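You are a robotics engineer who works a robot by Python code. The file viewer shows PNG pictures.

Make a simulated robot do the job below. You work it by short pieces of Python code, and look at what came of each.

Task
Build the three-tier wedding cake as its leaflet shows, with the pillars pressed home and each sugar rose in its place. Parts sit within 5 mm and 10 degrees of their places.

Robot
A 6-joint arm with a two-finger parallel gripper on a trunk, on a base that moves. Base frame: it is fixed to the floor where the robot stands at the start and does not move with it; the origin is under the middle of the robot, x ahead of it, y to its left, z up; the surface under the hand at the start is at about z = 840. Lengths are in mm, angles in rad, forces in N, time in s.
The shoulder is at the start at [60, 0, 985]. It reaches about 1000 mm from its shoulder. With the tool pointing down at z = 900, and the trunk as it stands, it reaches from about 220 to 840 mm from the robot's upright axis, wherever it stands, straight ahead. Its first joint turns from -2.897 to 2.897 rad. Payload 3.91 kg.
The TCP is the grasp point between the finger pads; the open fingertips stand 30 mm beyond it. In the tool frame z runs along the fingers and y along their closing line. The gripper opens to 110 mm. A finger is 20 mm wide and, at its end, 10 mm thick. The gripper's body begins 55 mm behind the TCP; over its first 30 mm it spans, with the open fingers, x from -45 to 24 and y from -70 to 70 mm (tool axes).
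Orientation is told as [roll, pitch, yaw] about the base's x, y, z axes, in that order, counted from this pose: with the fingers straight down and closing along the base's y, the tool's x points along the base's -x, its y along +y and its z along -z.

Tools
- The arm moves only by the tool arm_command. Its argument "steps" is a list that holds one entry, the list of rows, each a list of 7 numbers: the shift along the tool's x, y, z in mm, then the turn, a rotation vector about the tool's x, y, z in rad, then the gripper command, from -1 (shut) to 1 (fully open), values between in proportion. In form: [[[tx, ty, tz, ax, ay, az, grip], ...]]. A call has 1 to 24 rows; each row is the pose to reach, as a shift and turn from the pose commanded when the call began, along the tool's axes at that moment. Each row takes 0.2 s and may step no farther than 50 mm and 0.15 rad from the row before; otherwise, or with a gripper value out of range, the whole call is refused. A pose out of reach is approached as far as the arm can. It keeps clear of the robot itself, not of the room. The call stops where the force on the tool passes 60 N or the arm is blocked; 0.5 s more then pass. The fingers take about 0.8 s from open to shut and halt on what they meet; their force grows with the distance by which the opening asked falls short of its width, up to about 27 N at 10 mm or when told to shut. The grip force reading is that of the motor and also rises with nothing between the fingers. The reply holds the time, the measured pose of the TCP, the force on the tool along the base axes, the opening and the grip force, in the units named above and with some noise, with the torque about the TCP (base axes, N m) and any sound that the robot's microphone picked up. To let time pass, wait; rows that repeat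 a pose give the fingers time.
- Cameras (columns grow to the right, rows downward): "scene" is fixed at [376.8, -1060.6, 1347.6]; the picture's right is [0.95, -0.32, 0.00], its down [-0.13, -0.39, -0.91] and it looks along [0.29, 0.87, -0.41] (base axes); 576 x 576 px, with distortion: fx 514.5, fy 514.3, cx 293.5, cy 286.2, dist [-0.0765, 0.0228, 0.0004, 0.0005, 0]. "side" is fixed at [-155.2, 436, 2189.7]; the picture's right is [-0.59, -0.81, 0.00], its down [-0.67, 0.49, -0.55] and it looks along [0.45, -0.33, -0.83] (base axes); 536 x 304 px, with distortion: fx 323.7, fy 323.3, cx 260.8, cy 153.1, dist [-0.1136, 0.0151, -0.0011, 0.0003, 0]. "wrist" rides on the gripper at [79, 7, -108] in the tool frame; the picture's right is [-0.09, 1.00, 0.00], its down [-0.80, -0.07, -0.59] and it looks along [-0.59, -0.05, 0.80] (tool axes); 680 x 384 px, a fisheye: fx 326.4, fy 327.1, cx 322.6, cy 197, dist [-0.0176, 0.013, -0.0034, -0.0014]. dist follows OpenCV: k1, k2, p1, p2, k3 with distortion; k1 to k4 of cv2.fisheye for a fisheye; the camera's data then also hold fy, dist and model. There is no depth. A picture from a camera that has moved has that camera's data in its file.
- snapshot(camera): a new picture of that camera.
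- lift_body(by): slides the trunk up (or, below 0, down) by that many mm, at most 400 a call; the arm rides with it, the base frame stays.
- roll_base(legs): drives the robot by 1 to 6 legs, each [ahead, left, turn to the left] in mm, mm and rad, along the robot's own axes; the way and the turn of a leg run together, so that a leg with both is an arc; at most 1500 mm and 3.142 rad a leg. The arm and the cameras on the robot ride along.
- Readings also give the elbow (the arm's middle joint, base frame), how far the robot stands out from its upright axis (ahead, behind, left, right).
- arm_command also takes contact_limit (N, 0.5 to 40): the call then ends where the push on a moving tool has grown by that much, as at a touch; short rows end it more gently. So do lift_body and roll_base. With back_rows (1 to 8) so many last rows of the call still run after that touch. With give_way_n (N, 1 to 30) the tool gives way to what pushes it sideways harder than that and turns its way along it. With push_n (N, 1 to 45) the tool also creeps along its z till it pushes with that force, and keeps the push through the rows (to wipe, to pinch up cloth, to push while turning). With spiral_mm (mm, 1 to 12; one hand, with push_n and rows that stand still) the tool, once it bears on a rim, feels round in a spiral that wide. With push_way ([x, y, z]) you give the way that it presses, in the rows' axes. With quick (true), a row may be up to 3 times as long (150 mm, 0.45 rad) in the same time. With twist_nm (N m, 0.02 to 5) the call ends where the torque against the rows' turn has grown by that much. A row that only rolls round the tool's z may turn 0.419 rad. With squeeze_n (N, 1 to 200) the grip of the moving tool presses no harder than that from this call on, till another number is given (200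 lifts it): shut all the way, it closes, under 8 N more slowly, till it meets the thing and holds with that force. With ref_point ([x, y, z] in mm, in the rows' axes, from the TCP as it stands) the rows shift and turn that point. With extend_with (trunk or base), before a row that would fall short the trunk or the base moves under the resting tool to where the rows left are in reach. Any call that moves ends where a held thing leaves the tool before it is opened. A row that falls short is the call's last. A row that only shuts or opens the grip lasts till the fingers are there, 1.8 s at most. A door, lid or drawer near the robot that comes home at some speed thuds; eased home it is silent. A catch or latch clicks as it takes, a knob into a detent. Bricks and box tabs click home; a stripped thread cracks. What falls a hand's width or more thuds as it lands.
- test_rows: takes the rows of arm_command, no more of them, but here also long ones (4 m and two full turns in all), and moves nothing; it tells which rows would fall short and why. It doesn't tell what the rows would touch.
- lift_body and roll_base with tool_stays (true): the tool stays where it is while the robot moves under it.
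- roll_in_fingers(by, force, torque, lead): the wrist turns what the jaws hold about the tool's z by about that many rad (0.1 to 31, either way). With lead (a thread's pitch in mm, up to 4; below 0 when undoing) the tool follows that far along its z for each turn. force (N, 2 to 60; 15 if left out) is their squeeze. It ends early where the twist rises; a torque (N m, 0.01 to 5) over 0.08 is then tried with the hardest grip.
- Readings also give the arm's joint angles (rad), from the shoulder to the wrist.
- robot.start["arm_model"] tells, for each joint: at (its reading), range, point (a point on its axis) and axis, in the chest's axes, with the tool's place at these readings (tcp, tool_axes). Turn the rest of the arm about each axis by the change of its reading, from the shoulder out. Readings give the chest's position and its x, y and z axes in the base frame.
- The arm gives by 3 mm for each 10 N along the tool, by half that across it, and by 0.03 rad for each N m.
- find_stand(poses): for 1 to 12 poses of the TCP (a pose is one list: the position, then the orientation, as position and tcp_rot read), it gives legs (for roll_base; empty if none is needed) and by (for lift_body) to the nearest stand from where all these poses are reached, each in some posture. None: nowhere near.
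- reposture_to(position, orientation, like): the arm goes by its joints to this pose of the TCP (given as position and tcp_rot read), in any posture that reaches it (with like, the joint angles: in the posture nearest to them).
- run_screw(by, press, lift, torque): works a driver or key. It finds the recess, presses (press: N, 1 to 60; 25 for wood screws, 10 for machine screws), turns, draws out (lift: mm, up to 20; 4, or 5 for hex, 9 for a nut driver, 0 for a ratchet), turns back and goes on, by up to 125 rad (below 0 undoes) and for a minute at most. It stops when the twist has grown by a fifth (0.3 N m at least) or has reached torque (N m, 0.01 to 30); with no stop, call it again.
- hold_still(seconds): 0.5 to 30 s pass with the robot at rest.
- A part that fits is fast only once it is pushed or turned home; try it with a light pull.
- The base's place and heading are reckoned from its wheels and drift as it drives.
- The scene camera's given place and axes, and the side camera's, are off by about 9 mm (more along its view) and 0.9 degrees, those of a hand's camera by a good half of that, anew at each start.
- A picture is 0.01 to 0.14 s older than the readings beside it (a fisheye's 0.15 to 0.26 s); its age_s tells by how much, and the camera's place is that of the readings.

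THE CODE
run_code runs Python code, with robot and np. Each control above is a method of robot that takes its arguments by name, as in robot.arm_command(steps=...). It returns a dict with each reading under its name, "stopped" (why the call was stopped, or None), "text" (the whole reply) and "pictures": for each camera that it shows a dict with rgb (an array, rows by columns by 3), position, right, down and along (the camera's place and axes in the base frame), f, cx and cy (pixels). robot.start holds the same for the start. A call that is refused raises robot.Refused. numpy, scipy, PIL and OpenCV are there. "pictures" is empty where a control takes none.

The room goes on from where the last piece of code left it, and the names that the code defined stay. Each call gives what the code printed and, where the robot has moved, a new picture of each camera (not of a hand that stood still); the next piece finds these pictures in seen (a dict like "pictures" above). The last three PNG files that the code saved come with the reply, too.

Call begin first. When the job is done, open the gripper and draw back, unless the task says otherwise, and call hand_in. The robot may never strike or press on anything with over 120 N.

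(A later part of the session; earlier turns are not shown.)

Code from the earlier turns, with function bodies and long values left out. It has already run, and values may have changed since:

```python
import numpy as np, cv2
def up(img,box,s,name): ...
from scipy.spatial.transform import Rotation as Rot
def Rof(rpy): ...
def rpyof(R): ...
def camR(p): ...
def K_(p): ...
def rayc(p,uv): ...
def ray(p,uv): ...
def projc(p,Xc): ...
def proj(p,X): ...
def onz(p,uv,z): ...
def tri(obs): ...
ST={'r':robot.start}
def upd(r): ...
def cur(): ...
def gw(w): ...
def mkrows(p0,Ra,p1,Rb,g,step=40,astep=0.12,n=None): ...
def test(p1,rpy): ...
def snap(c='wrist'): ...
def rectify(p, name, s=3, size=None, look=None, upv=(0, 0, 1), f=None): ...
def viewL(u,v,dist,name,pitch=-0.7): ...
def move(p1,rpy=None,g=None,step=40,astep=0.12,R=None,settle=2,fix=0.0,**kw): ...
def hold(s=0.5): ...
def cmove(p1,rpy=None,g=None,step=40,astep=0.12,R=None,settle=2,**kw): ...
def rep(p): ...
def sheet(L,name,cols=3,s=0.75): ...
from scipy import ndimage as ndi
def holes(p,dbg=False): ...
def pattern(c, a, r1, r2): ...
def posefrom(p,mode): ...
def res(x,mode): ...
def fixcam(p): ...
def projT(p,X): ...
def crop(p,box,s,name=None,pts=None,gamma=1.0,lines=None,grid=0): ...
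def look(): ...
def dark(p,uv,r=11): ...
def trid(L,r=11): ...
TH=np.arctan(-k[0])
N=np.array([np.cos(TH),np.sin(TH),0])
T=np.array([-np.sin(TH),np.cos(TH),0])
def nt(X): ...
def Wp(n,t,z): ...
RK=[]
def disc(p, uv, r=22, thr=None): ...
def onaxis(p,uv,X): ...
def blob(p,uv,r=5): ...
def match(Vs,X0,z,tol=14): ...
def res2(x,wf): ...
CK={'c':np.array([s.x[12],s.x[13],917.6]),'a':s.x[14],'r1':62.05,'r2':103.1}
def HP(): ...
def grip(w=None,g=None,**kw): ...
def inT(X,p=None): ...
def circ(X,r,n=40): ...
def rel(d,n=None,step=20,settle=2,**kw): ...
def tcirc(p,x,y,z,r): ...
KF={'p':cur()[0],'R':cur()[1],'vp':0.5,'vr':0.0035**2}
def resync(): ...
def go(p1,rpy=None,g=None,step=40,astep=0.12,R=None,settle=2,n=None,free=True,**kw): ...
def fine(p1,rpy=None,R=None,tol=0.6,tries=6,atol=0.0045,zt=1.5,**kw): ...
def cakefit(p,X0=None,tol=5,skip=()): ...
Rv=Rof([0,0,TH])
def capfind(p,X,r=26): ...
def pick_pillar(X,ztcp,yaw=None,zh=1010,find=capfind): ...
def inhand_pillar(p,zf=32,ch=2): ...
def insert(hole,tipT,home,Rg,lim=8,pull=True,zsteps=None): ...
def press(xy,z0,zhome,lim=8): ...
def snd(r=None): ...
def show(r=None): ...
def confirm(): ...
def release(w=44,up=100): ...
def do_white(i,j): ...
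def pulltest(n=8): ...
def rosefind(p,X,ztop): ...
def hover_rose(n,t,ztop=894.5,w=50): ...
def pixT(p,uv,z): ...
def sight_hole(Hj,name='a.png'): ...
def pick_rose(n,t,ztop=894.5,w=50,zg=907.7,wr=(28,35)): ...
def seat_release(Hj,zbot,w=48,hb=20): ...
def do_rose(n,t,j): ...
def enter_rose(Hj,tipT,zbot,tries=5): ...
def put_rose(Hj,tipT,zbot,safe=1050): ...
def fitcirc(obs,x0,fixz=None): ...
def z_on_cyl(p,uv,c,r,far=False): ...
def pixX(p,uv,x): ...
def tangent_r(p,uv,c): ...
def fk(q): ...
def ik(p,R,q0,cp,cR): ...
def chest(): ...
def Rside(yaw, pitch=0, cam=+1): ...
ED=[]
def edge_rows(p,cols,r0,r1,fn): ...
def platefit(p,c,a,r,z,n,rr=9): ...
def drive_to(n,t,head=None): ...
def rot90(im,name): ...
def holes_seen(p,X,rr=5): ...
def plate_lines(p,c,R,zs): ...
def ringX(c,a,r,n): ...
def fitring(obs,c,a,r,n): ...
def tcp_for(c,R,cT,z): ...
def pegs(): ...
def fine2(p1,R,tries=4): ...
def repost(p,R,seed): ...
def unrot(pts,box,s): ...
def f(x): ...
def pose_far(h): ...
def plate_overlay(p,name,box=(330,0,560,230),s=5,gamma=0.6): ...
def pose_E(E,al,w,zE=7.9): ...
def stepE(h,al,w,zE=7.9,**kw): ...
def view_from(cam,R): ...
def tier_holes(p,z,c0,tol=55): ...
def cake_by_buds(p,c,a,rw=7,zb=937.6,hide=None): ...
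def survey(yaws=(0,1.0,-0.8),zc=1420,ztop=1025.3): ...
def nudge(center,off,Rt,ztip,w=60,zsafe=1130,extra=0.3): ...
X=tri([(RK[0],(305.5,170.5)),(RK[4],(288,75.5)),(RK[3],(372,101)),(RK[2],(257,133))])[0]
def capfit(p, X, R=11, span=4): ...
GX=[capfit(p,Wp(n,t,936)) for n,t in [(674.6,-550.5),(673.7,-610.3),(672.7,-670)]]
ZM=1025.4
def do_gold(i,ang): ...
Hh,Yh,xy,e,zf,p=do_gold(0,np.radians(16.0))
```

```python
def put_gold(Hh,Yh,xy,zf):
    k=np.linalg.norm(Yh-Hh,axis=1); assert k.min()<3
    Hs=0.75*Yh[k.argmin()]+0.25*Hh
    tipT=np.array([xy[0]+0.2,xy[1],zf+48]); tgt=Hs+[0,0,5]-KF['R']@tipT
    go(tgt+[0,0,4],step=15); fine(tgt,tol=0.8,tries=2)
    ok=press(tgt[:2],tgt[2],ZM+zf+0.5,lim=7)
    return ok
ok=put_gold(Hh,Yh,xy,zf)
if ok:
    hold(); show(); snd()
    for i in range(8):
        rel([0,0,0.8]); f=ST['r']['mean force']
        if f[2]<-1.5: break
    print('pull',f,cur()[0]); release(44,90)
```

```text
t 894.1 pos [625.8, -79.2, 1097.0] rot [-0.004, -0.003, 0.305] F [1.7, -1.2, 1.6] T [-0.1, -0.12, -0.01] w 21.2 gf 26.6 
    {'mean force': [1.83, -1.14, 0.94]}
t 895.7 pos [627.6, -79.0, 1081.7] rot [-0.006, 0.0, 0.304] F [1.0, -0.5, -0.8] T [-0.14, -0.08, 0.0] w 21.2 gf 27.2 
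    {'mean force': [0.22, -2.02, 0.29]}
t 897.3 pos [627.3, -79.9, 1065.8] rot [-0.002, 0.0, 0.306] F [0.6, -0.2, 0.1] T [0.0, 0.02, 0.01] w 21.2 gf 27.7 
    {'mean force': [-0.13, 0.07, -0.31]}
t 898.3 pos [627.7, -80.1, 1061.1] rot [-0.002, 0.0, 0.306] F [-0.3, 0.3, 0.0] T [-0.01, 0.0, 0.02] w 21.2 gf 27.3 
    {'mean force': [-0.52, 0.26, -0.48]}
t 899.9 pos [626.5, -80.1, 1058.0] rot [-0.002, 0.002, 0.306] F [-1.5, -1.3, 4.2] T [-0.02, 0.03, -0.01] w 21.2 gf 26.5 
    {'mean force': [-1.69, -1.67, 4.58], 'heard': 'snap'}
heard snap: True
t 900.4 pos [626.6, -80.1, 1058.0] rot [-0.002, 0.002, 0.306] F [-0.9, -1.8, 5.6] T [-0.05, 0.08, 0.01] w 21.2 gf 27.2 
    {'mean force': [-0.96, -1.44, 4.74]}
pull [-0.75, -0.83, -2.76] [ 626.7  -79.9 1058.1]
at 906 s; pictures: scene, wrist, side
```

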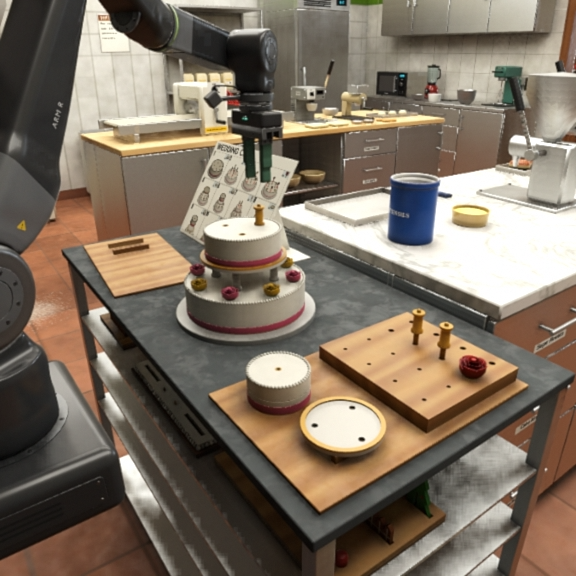

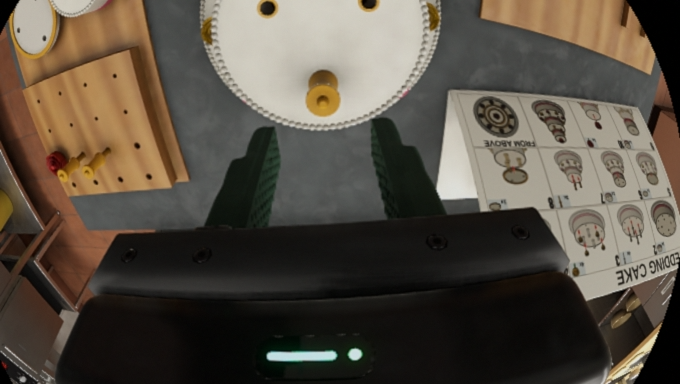

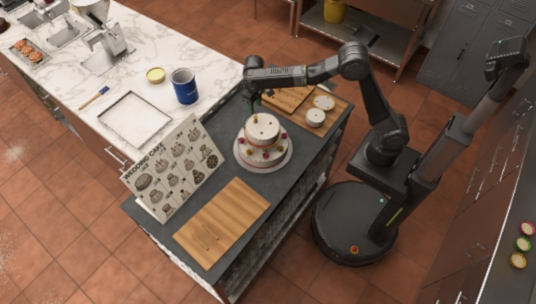

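```python
def finish_gold():
    hold()
    for i in range(8):
        rel([0,0,0.8]); f=ST['r']['mean force']
        if f[2]<-1.5: break
    print('pull',f,cur()[0]); release(44,90)
for i,ang in ((1,136.0),(2,256.0)):
    Hh,Yh,xy,e,zf,p=do_gold(i,np.radians(ang)); assert e<0.6
    if not put_gold(Hh,Yh,xy,zf): break
    finish_gold()
```

```text
cap [ 673.969 -609.86   936.   ] [-1.     1.125  0.   ]
t 917.2 pos [824.6, -382.9, 929.5] rot [0.005, -0.002, 0.306] F [0.6, 0.1, 1.4] T [0.05, -0.02, 0.01] w 21.1 gf 27.3 
t 919.0 pos [825.2, -382.1, 1001.1] rot [0.003, 0.0, 0.306] F [-0.2, -0.6, 0.4] T [0.0, 0.0, 0.01] w 21.1 gf 27.3 
inhand [-0.97  -0.194] 0.1337999760005104 zf 33.05850093703907
holes [[-90.1, -212.8, 0.0], [0.5, 0.3, 0.0], [-1.0, -68.4, 0.0]]
t 931.5 pos [558.6, -61.6, 1095.8] rot [-0.005, -0.002, 0.304] F [0.6, 0.0, -0.1] T [-0.04, 0.0, 0.02] w 21.1 gf 26.9 
    {'mean force': [0.13, 0.09, -0.3]}
t 933.1 pos [558.6, -62.1, 1081.3] rot [-0.009, -0.004, 0.306] F [2.1, -1.2, 0.8] T [-0.07, -0.13, -0.01] w 21.1 gf 27.0 
    {'mean force': [1.25, -1.2, 0.83]}
t 934.7 pos [558.4, -61.6, 1069.4] rot [-0.009, -0.002, 0.306] F [0.3, -1.6, 0.9] T [-0.1, -0.04, -0.01] w 21.1 gf 27.5 
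    {'mean force': [0.28, -1.47, 0.41]}
t 935.7 pos [559.1, -61.4, 1062.0] rot [-0.004, 0.001, 0.305] F [0.4, 0.1, -0.4] T [0.02, 0.0, -0.02] w 21.1 gf 26.9 
    {'mean force': [0.13, -0.67, 0.13]}
t 937.3 pos [558.5, -62.4, 1056.8] rot [-0.002, -0.001, 0.305] F [1.3, -1.8, 2.9] T [0.01, -0.06, 0.02] w 21.1 gf 27.1 
    {'mean force': [1.45, -1.04, 2.92], 'heard': 'snap'}
heard snap: True
pull [0.57, -0.19, -3.03] [ 558.2  -62.1 1056.9]
cap [ 673.818 -670.612  936.   ] [0.125 1.    0.   ]
t 954.1 pos [843.6, -439.6, 930.1] rot [-0.004, 0.0, 0.306] F [-0.9, -0.4, 3.5] T [0.01, 0.04, 0.01] w 20.8 gf 27.3 
t 955.8 pos [842.9, -438.1, 1001.0] rot [-0.004, 0.0, 0.306] F [0.3, -0.8, -0.7] T [-0.02, 0.0, 0.02] w 20.8 gf 27.2 
inhand [ 0.25  -0.119] 0.07791922491893288 zf 33.30556789778484
holes [[-91.1, -170.0, 0.0], [-1.3, 0.2, 0.0]]
t 967.6 pos [576.6, -131.0, 1095.2] rot [0.001, -0.003, 0.304] F [2.4, 0.7, 0.4] T [0.05, -0.09, 0.02] w 20.8 gf 26.8 
    {'mean force': [1.12, 0.84, 0.33]}
t 969.2 pos [578.2, -129.7, 1080.7] rot [0.0, -0.006, 0.304] F [2.7, 0.6, 1.3] T [0.07, -0.16, 0.01] w 20.8 gf 26.9 
    {'mean force': [2.57, 1.54, 1.09]}
t 970.8 pos [579.6, -130.2, 1066.7] rot [0.003, -0.003, 0.302] F [-0.4, 1.4, 0.4] T [0.11, -0.01, 0.03] w 20.8 gf 26.8 
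    {'mean force': [-0.59, 1.28, 0.54]}
t 971.8 pos [578.1, -130.7, 1061.5] rot [0.003, -0.005, 0.302] F [2.3, 0.0, 0.5] T [0.1, -0.07, 0.02] w 20.8 gf 26.7 
    {'mean force': [1.31, 2.31, 1.44]}
t 973.4 pos [578.9, -129.6, 1057.1] rot [0.0, 0.001, 0.303] F [0.9, 1.3, 5.4] T [-0.15, 0.09, 0.0] w 20.8 gf 26.7 
    {'mean force': [1.08, 1.12, 5.62], 'heard': 'snap'}
heard snap: True
pull [0.01, -0.03, -2.93] [ 578.8 -131.1 1056.5]
at 980 s; pictures: scene, wrist, side, a.png
```

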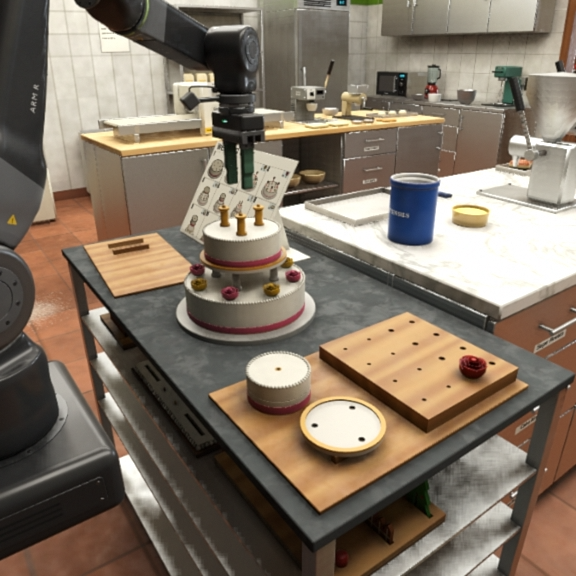

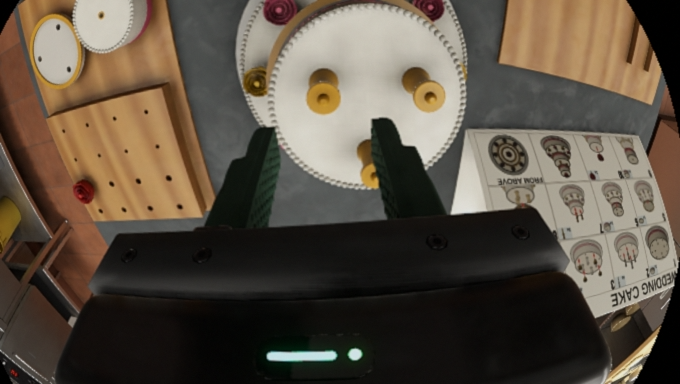

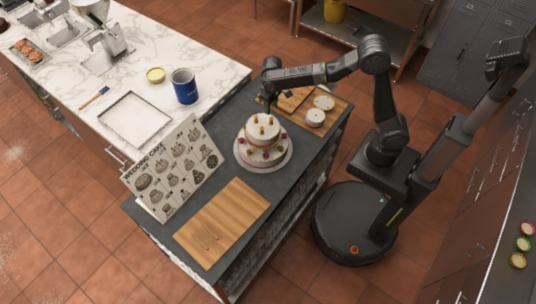

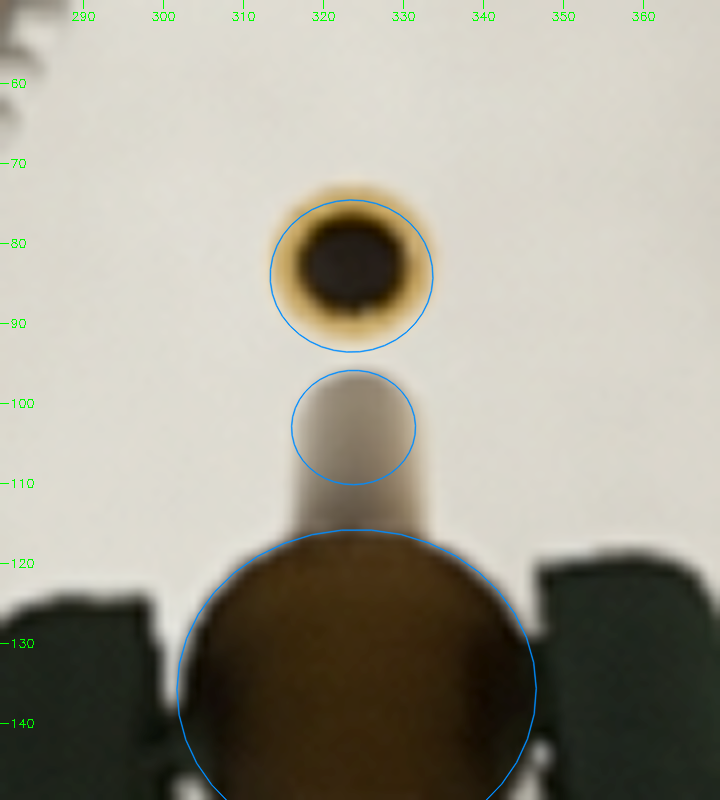

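```python
ZG=ZM+39.6
go(Wp(520,-262,1230),R=Rv,g=1.0)
for yaw in (-0.8,-1.3):
    p=view_from([CK['c'][0],CK['c'][1],1420],Rof([0,0.3,TH+yaw]))
    Y=np.array([capfit(p,x,span=3)[0] for x in ringX(Wp(533.8,-262.5,ZG),np.radians(16),40,3)]); m=Y.mean(0)
    c,a,e=cake_by_buds(p,CK['c'],CK['a'],rw=4); print('cake',nt(c),np.degrees(a).round(1),'gold ring',nt(m)-nt(c),np.linalg.norm(Y-m,axis=1),np.degrees(np.arctan2(*(Y-m)[:,1::-1].T)))
crop(p,(230,0,430,180),5,'a.png',lines=[proj(p,circ(y,11)) for y in Y])
go(Wp(450,-450,1220),R=Rv); go(Wp(425,-630,1020),R=Rv); p=look()
c,a,rr,uv=platefit(p,Wp(432,-692.6,0),np.radians(46.4),40,866.5,3,8); print(nt(c),np.degrees(a),rr); S2={'c':c,'a':a}
h=holes(p); print(nt(onz(p,h[:,:2],894)),h)
crop(p,(150,0,500,200),4,'b.png',pts=uv);
```

```text
cake [ 534.232 -263.346  917.6  ] 61.2 gold ring [ -1.476   0.998 147.4  ] [37.957 37.788 37.949] [  15.968  135.835 -104.318]
cake [ 533.985 -262.653  917.6  ] 61.1 gold ring [ -1.591   0.681 147.4  ] [38.191 37.905 38.233] [  16.063  135.743 -104.468]
[ 431.97  -693.473  866.5  ] 46.286609705112994 [40.182 40.298 40.345]
[[ 412.386 -561.636  894.   ]] [[414.941  57.956 159.989]]
at 992 s; pictures: scene, wrist, side, a.png, b.png
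```

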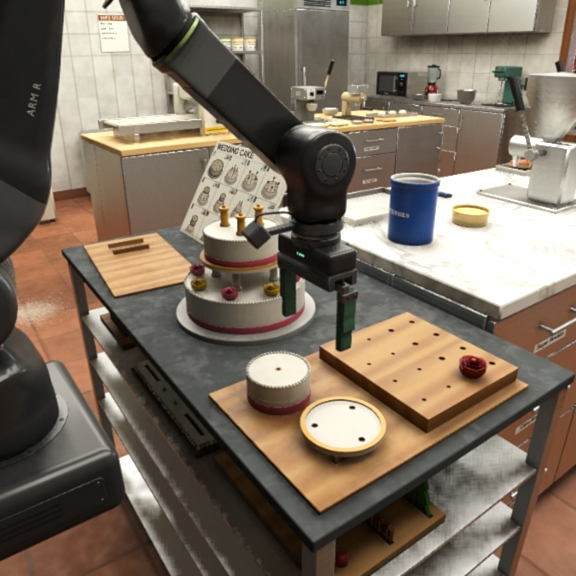

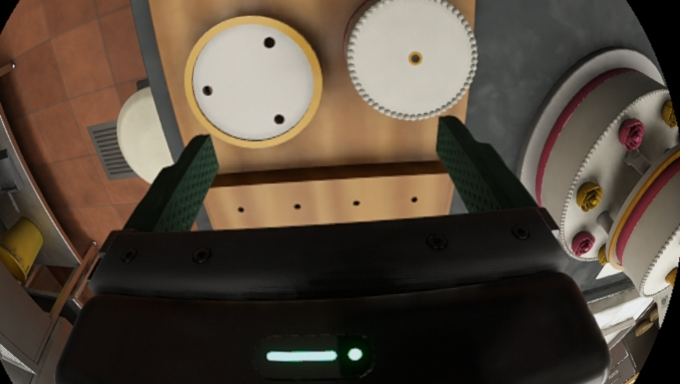

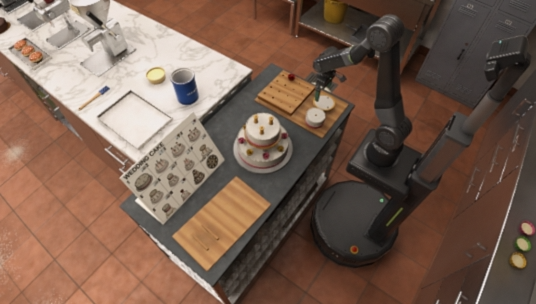

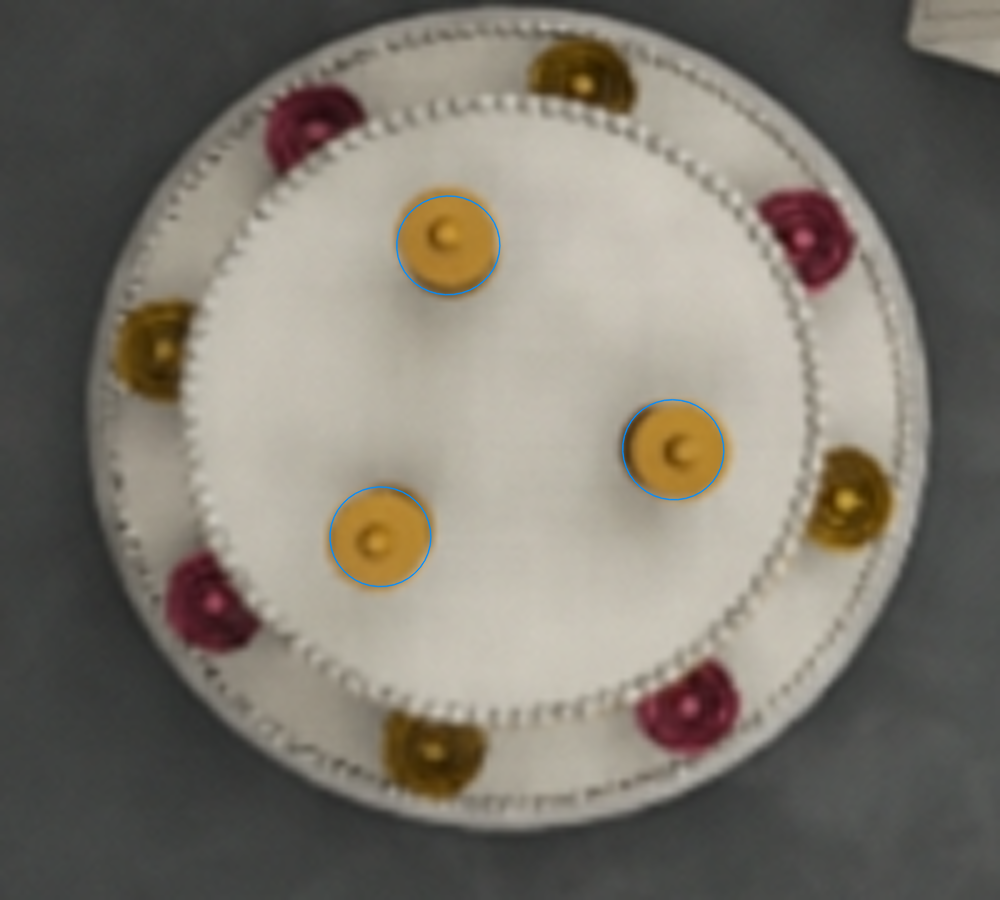

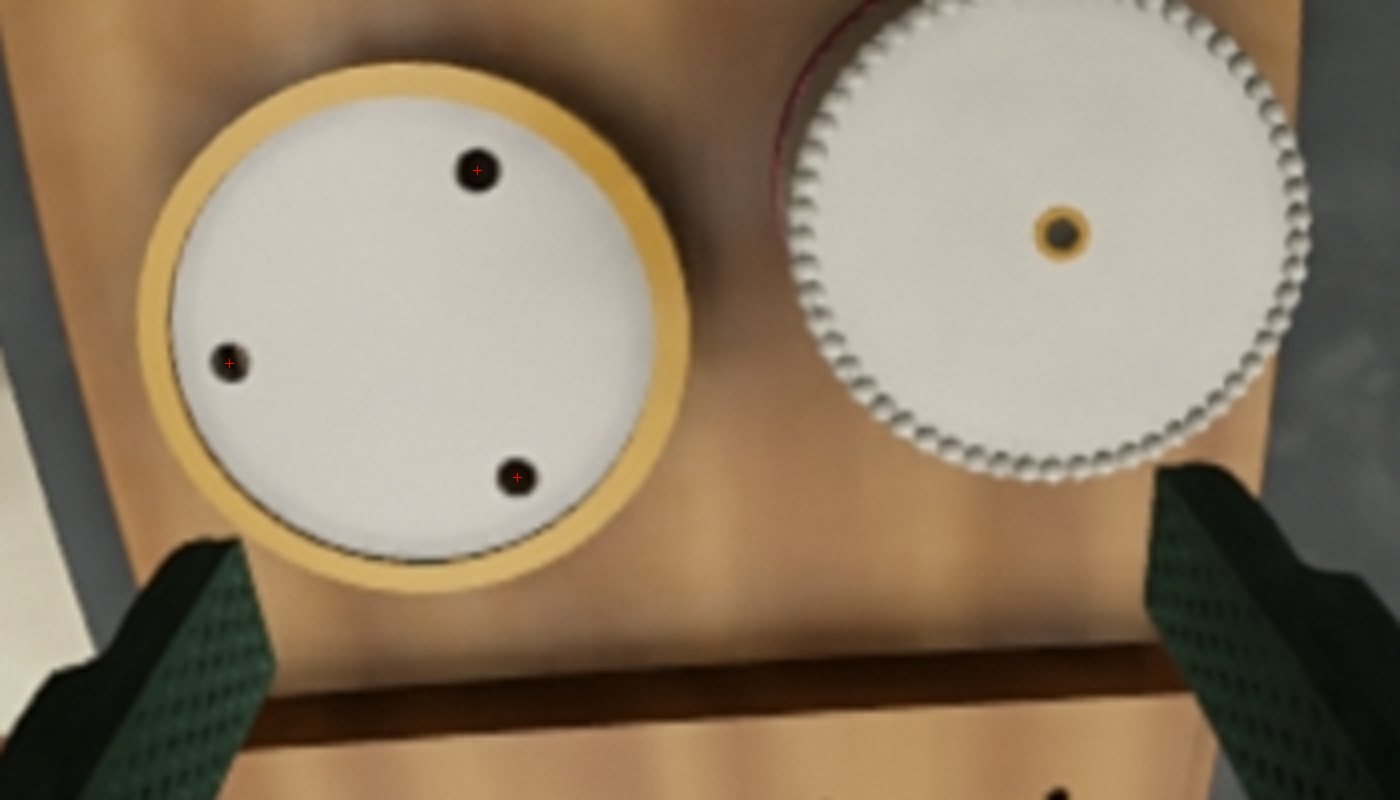

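```python
yS=S2['a']-2*np.pi/3; u=np.array([np.cos(yS),np.sin(yS),0]); RS=Rof([0,0,yS]); cS=S2['c'].copy()
go(cS+43*u+[0,0,150],R=RS); fine(cS+43*u+[0,0,90],R=RS,tol=1.2,tries=2); p=look()
Xs=ringX(cS,yS,40,3); uv=np.array([dark(p,dark(p,q,13),11) for q in proj(p,Xs)]); print(uv)
idx=[i for i in range(3) if uv[i,1]>9]
print(nt(onz(p,uv,866.5))-nt(Xs))
crop(p,(190,0,470,200),4,'a.png',pts=uv,lines=[proj(p,circ(cS+[0,0,2.3],60,90))])
r=go(cS+43*u+[0,0,16],step=8,contact_limit=3,R=RS); show()
p=look(); crop(p,(140,0,510,220),4,'b.png',gamma=0.8,lines=[proj(p,circ(cS+[0,0,2.3],60,90))],pts=proj(p,Xs));
```

```text
[[321.639  92.412]
 [373.011   1.807]
 [255.      7.279]]
[[-0.228  1.578  0.   ]
 [-0.157 -1.71   0.   ]
 [-0.178  1.201  0.   ]]
t 1001.4 pos [632.2, -574.4, 882.6] rot [0.004, -0.001, -1.283] F [0.6, -0.6, 0.1] T [0.03, 0.0, -0.01] w 109.6 gf 0.0
at 1002 s; pictures: scene, wrist, side, a.png, b.png
```

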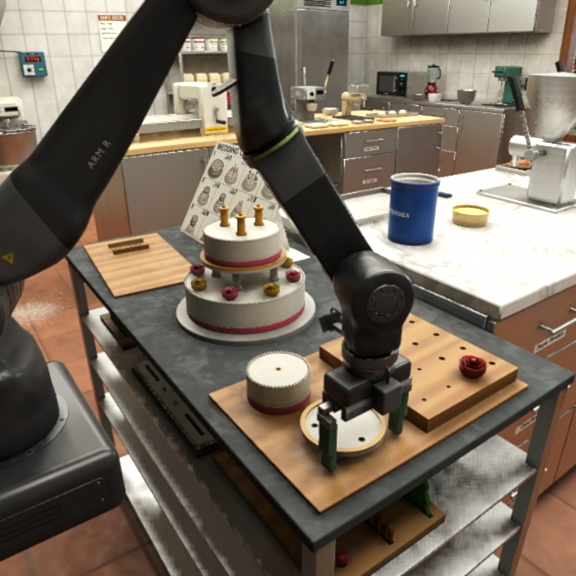

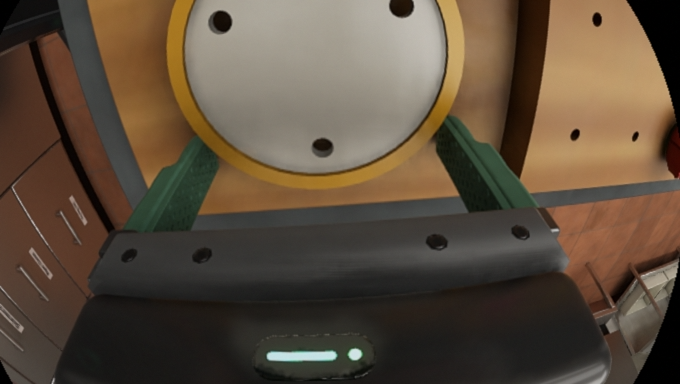

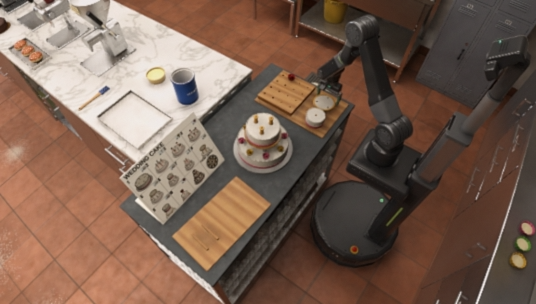

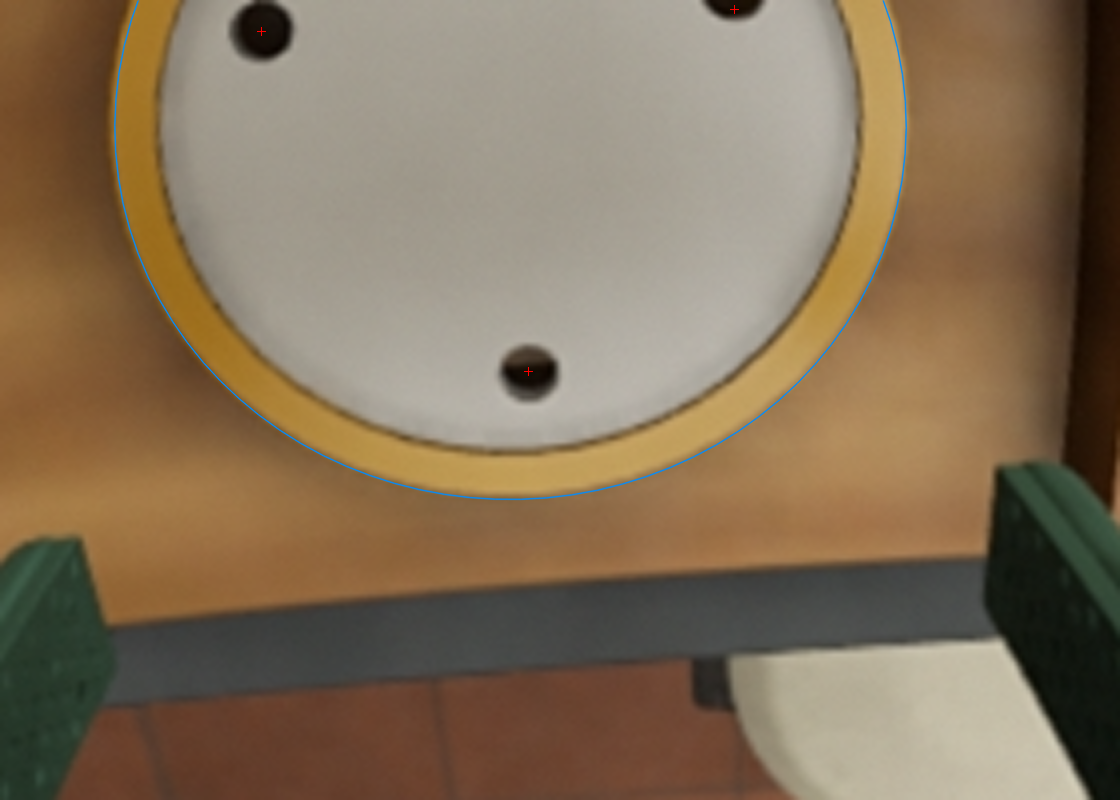

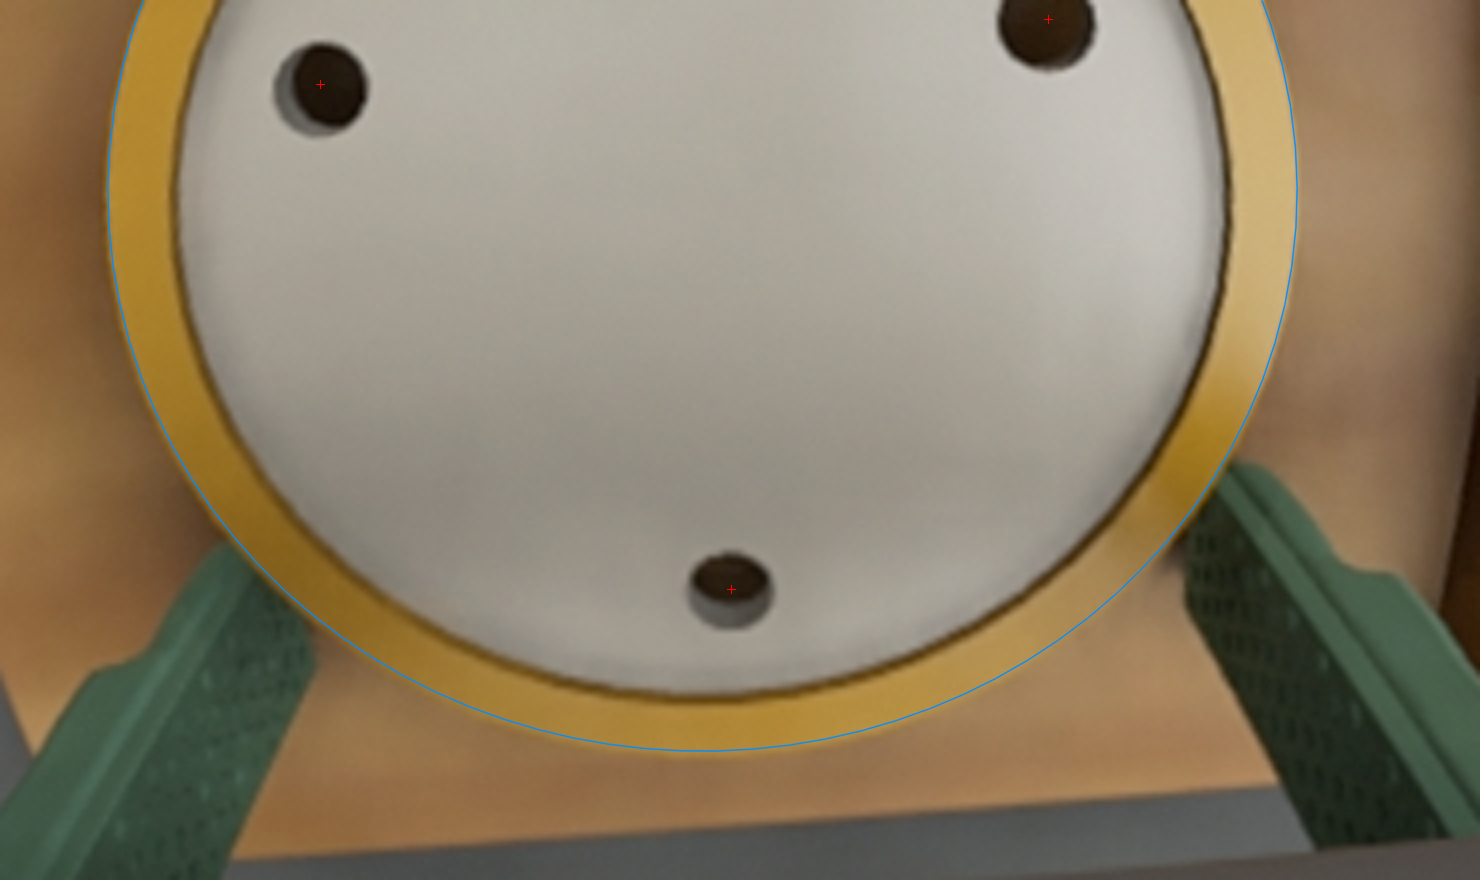

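```python
def outline_holes(p,uvs,rr=15):
    # centres of the holes' whole outlines (wall included)
    out=[]
    for q in uvs:
        x,y=int(round(q[0])),int(round(q[1])); y0=max(y-rr,0); sub=p['rgb'][y0:y+rr+1,x-rr:x+rr+1,2].astype(float)
        bg=np.percentile(sub,75); m=ndi.binary_fill_holes(sub<bg*0.78); lab,n=ndi.label(m)
        i=lab[min(y-y0,lab.shape[0]-1),rr] or np.argmax(np.bincount(lab.ravel())[1:])+1
        cy,cx=ndi.center_of_mass(lab==i); out.append((cx+x-rr,cy+y0))
    return np.array(out)
r=go(cS+36*u+[0,0,16],step=2,contact_limit=3); show(); print(inT(cS))
pA=look(); uA=outline_holes(pA,proj(pA,Xs)); print(uA.round(1).tolist())
grip(g=-1,squeeze_n=12); show()
for i in range(2): hold(1.5); show()
pB=look(); uB=outline_holes(pB,uA); print(uB.round(1).tolist())
if ST['r']['gripper_width']>100:
    go(KF['p']+[0,0,6],step=2,free=False); show(); snd()
    for i in range(2):
        hold(2); pC=look(); print(pC['w'],outline_holes(pC,uB).round(1).tolist())
crop(look(),(140,0,510,220),4,'b.png',gamma=0.8,pts=uB);
crop(snap('scene'),(290,370,420,490),9,'c.png',gamma=0.8);
```

```text
t 1003.4 pos [632.0, -566.6, 883.1] rot [0.004, -0.001, -1.283] F [0.5, 0.2, 0.8] T [-0.01, -0.02, 0.01] w 109.6 gf 0.2 
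[36.086 -2.459 16.554]
[[321.6, 159.8], [399.1, 21.3], [220.3, 37.9]]
t 1004.8 pos [632.4, -566.7, 883.6] rot [0.002, 0.001, -1.283] F [-0.1, 0.1, 0.6] T [-0.01, -0.05, 0.05] w 106.3 gf 10.1 
t 1006.3 pos [632.4, -566.7, 883.5] rot [0.002, 0.001, -1.283] F [-0.5, -0.4, 2.6] T [0.01, -0.05, 0.0] w 106.3 gf 9.9 
t 1007.8 pos [632.5, -566.7, 883.5] rot [0.002, 0.001, -1.283] F [0.5, -0.6, 2.8] T [0.02, -0.05, 0.06] w 106.3 gf 10.1 
[[325.2, 158.4], [401.9, 19.5], [223.3, 36.7]]
t 1009.6 pos [631.4, -566.9, 890.0] rot [-0.001, 0.002, -1.283] F [-0.4, 0.0, -0.6] T [0.01, 0.01, 0.01] w 105.7 gf 10.3 
    {'mean force': [0.1, -0.07, -0.56]}
105.7 [[324.7, 157.8], [397.8, 16.0], [228.0, 32.3]]
105.7 [[324.7, 157.8], [397.9, 15.9], [228.0, 32.3]]
at 1015 s; pictures: scene, wrist, side, b.png, c.png
```

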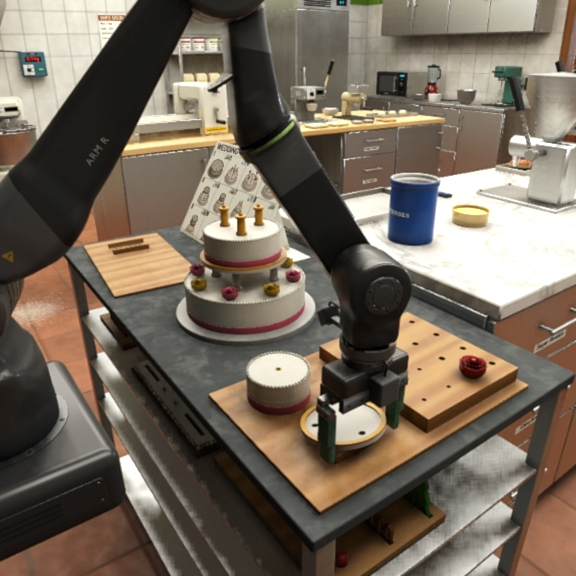

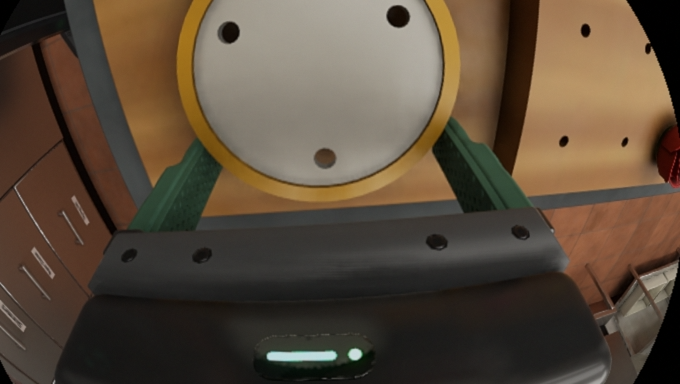

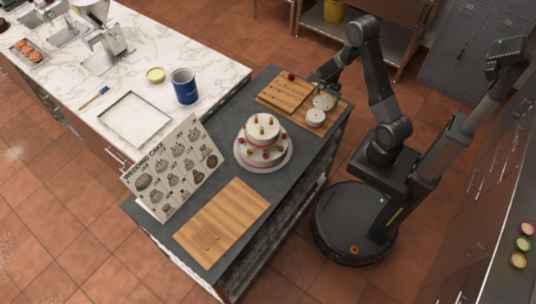

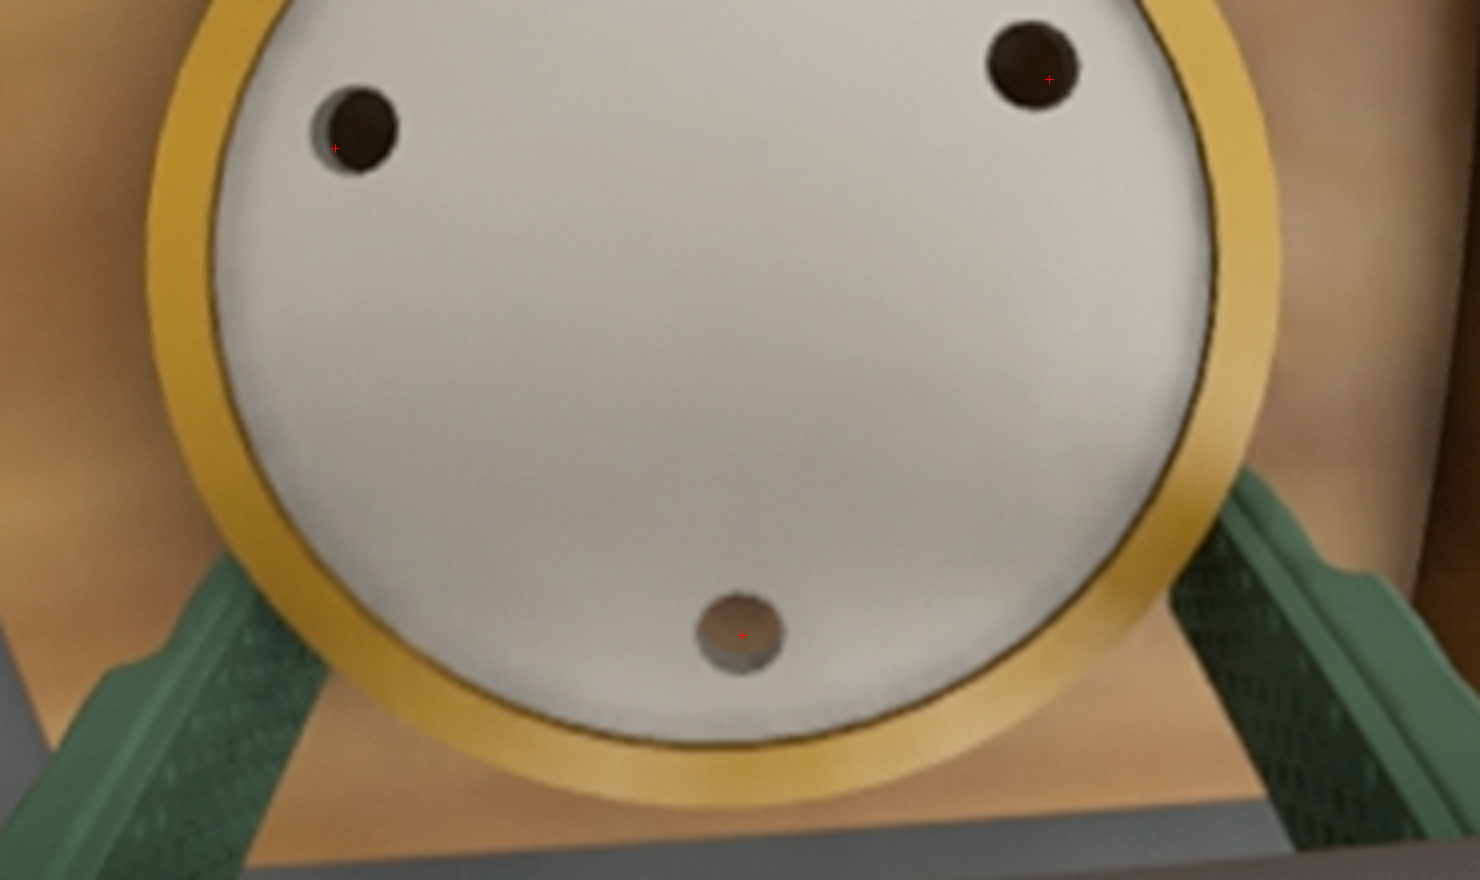

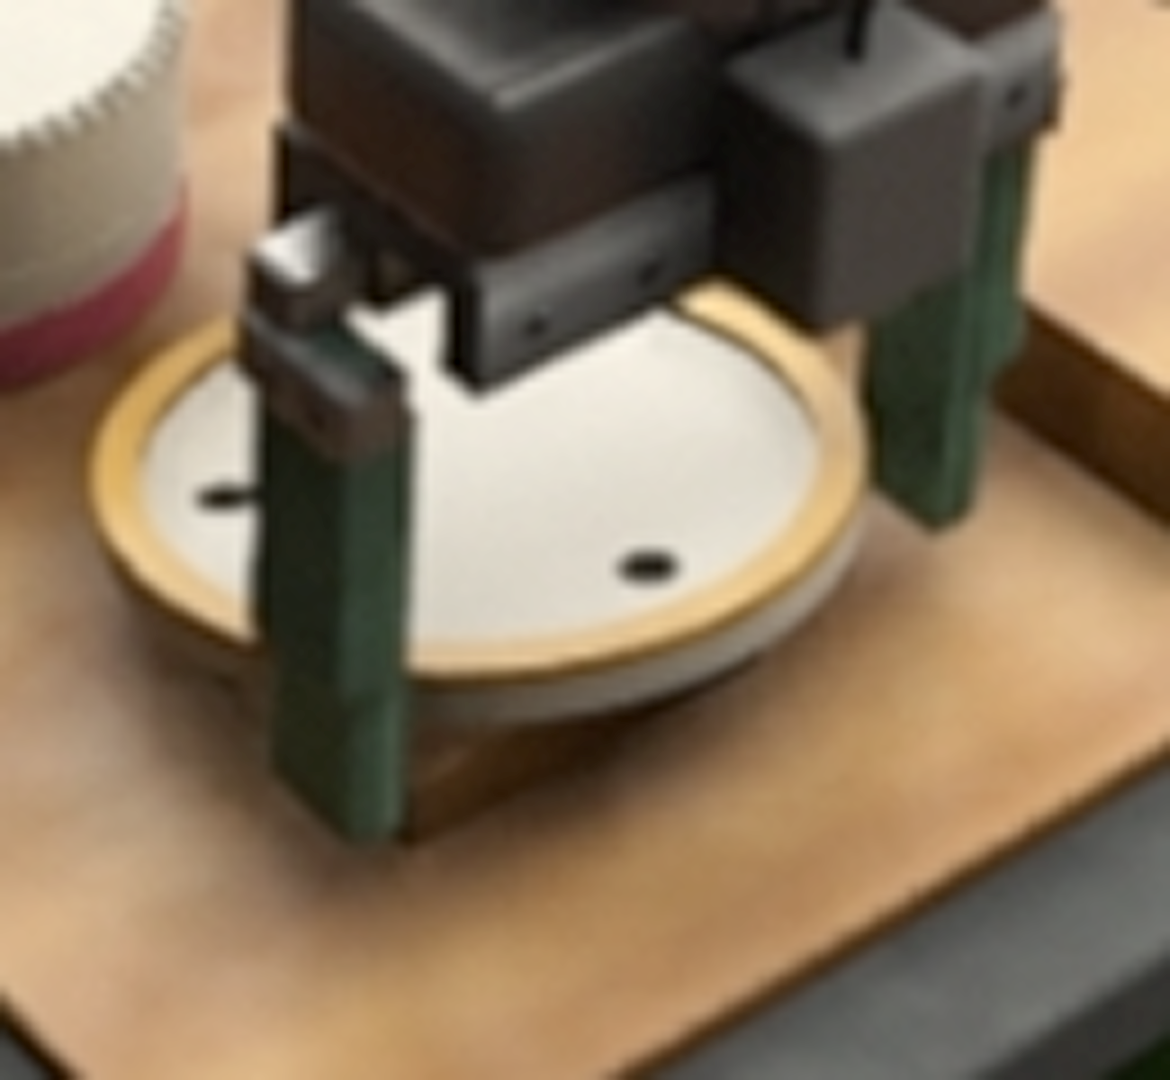

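```python
r=go(KF['p']+[0,0,-6.3],step=1.5,contact_limit=4,free=False); show()
grip(g=1.0); show(); resync()
go(KF['p']+9*u,step=3); go(KF['p']+[0,0,110],step=20)
go(Wp(400,-690,1010),R=Rv); p=look()
c,a,rr,uv=platefit(p,cS,S2['a'],40,866.5,3,8); print(nt(c),np.degrees(a),rr); S2={'c':c,'a':a}
go(Wp(345,-690,1000),R=Rv); p=look(); ED.append(p)
crop(p,(150,0,500,200),4,'b.png',grid=10,gamma=0.8);
```

```text
t 1016.8 pos [629.8, -565.3, 884.5] rot [0.002, 0.005, -1.285] F [-0.3, -0.2, -0.4] T [-0.03, 0.01, 0.0] w 105.4 gf 10.4 
t 1017.5 pos [629.9, -565.3, 884.7] rot [0.0, 0.005, -1.285] F [-0.5, 0.5, 0.3] T [0.04, 0.0, 0.01] w 109.7 gf 0.1 
[ 434.209 -690.947  866.5  ] 46.780069825558584 [40.35  40.399 40.339]
at 1026 s; pictures: scene, wrist, side, b.png
```

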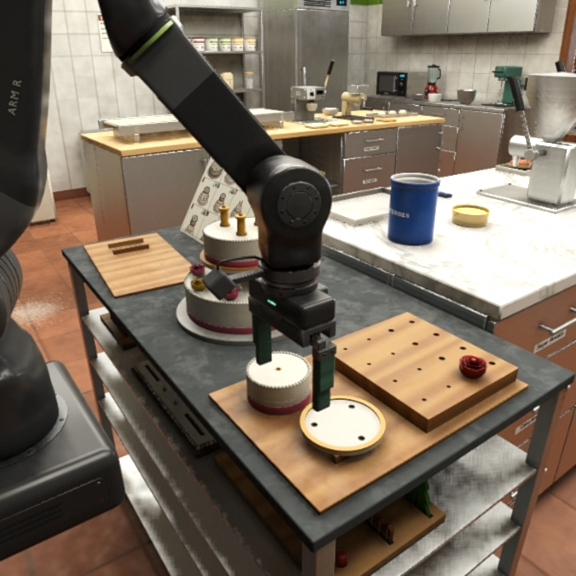

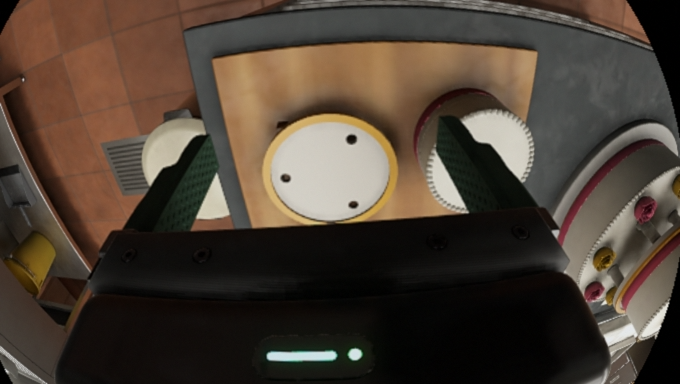

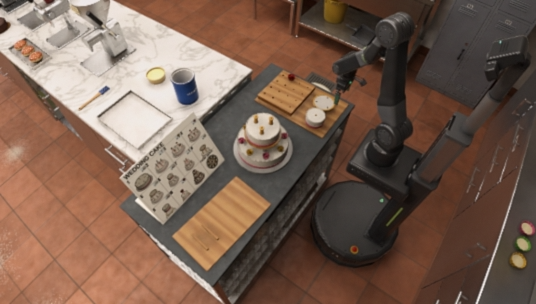

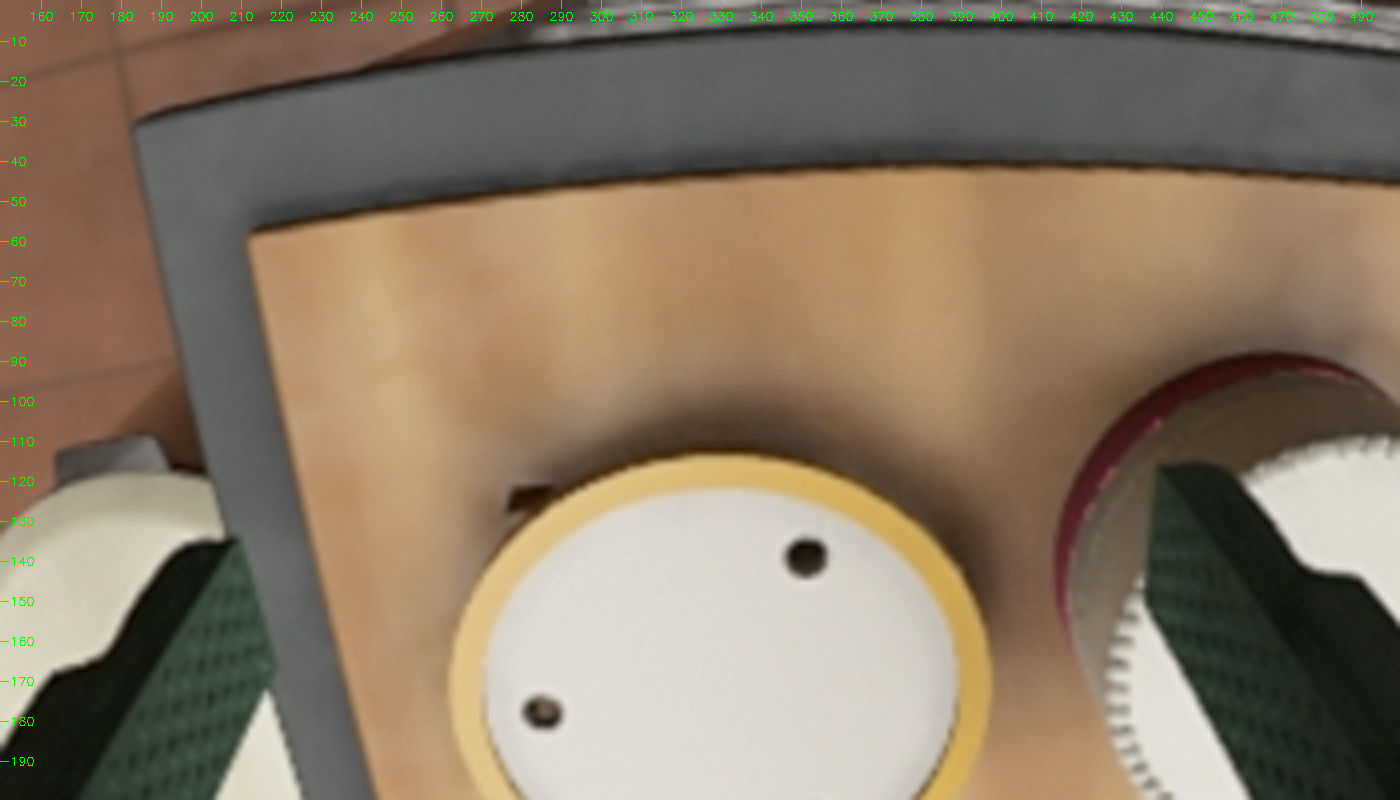

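```python
ne=nt(onz(p,[(330,8.3)],840))[0]; print('table',ne,'board',nt(onz(p,[(330,43.3)],845)),'bar end',nt(onz(p,[(283,121)],845)))
cn=nt(S2['c']); ntarget=ne[0]+85-5-12+60; print('target centre n',ntarget)
go(Wp(cn[0]+72,cn[1],960),R=Rv,g=gw(50))
fine(Wp(cn[0]+72,cn[1],893),R=Rv,tol=1.5,tries=3,zt=0.6,step=10); show()
r=go(Wp(ntarget+64.5,cn[1],893),step=2,contact_limit=5,free=False); show(); print(nt(cur()[0]))
go(KF['p']+5*N); go(KF['p']+[0,0,110],step=20)
go(Wp(405,-690,1000),g=1.0); p=look()
c,a,rr,uv=platefit(p,Wp(ntarget,cn[1],0),S2['a'],40,866.5,3,8); print(nt(c),np.degrees(a),rr); S2={'c':c,'a':a}
cRn=Rot.from_euler('z',TH).as_matrix()
for nb,tb in [(-260,-430),(-260,-480),(-230,-450)]:
    cp=Wp(nb,tb,985); print('stand',nb,tb)
    for nm,q,yaw,pit in [('pre',(270,-700,880),TH+0.1,0.21),('pick',(338,-699,868),TH+0.1,0),('place',(462,-230,1069),TH-0.43,0),('hover',(462,-230,1160),TH-0.43,0)]:
        qq,e=ik(Wp(*q),Rside(yaw,pit,-1),[0,0.9,0,2.0,0,-1.2,-1.5],cp,cRn); print('  ',nm,qq,round(e,1))
```

```text
table [ 291.688 -678.536  840.   ] board [[ 320.419 -680.937  845.   ]] bar end [[ 386.012 -727.755  845.   ]]
target centre n 419.68825345112657
t 1030.6 pos [690.6, -507.5, 892.8] rot [-0.003, 0.002, 0.305] F [-0.6, 0.5, 0.1] T [0.01, -0.04, 0.01] w 50.1 gf 0.1 
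t 1033.6 pos [670.2, -515.5, 892.2] rot [-0.001, 0.004, 0.305] F [-0.5, -0.3, 0.5] T [-0.02, 0.06, 0.02] w 50.1 gf 0.1 
[ 485.522 -692.226  892.2  ]
[ 421.103 -691.94   866.5  ] 47.462752840767905 [40.471 40.413 40.427]
stand -260 -430
   pre [ 0.712  0.952  0.     1.983 -0.856 -1.221 -1.412] 0.0
   pick [ 0.602  1.113  0.     1.797 -0.715 -1.394 -1.42 ] 0.0
   place [-0.57   0.8    0.     1.197  1.312 -1.057 -2.648] 0.0
   hover [-0.557  0.675  0.     1.121  1.425 -1.004 -2.874] 0.0
stand -260 -480
   pre [ 0.588  0.936  0.     2.069 -0.712 -1.256 -1.48 ] 0.0
   pick [ 0.49   1.099  0.     1.874 -0.597 -1.43  -1.476] 0.0
   place [-0.636  0.848  0.     1.1    1.371 -1.105 -2.718] 0.0
   hover [-0.626  0.73   0.     1.025  1.468 -1.065 -2.931] 0.0
stand -230 -450
   pre [ 0.723  0.936  0.     2.084 -0.846 -1.279 -1.478] 0.0
   pick [ 0.602  1.098  0.     1.902 -0.707 -1.462 -1.479] 0.0
   place [-0.629  0.775  0.     1.244  1.332 -1.114 -2.637] 0.0
   hover [-0.617  0.647  0.     1.169  1.432 -1.065 -2.861] 0.0
at 1038 s; pictures: scene, wrist, side
```

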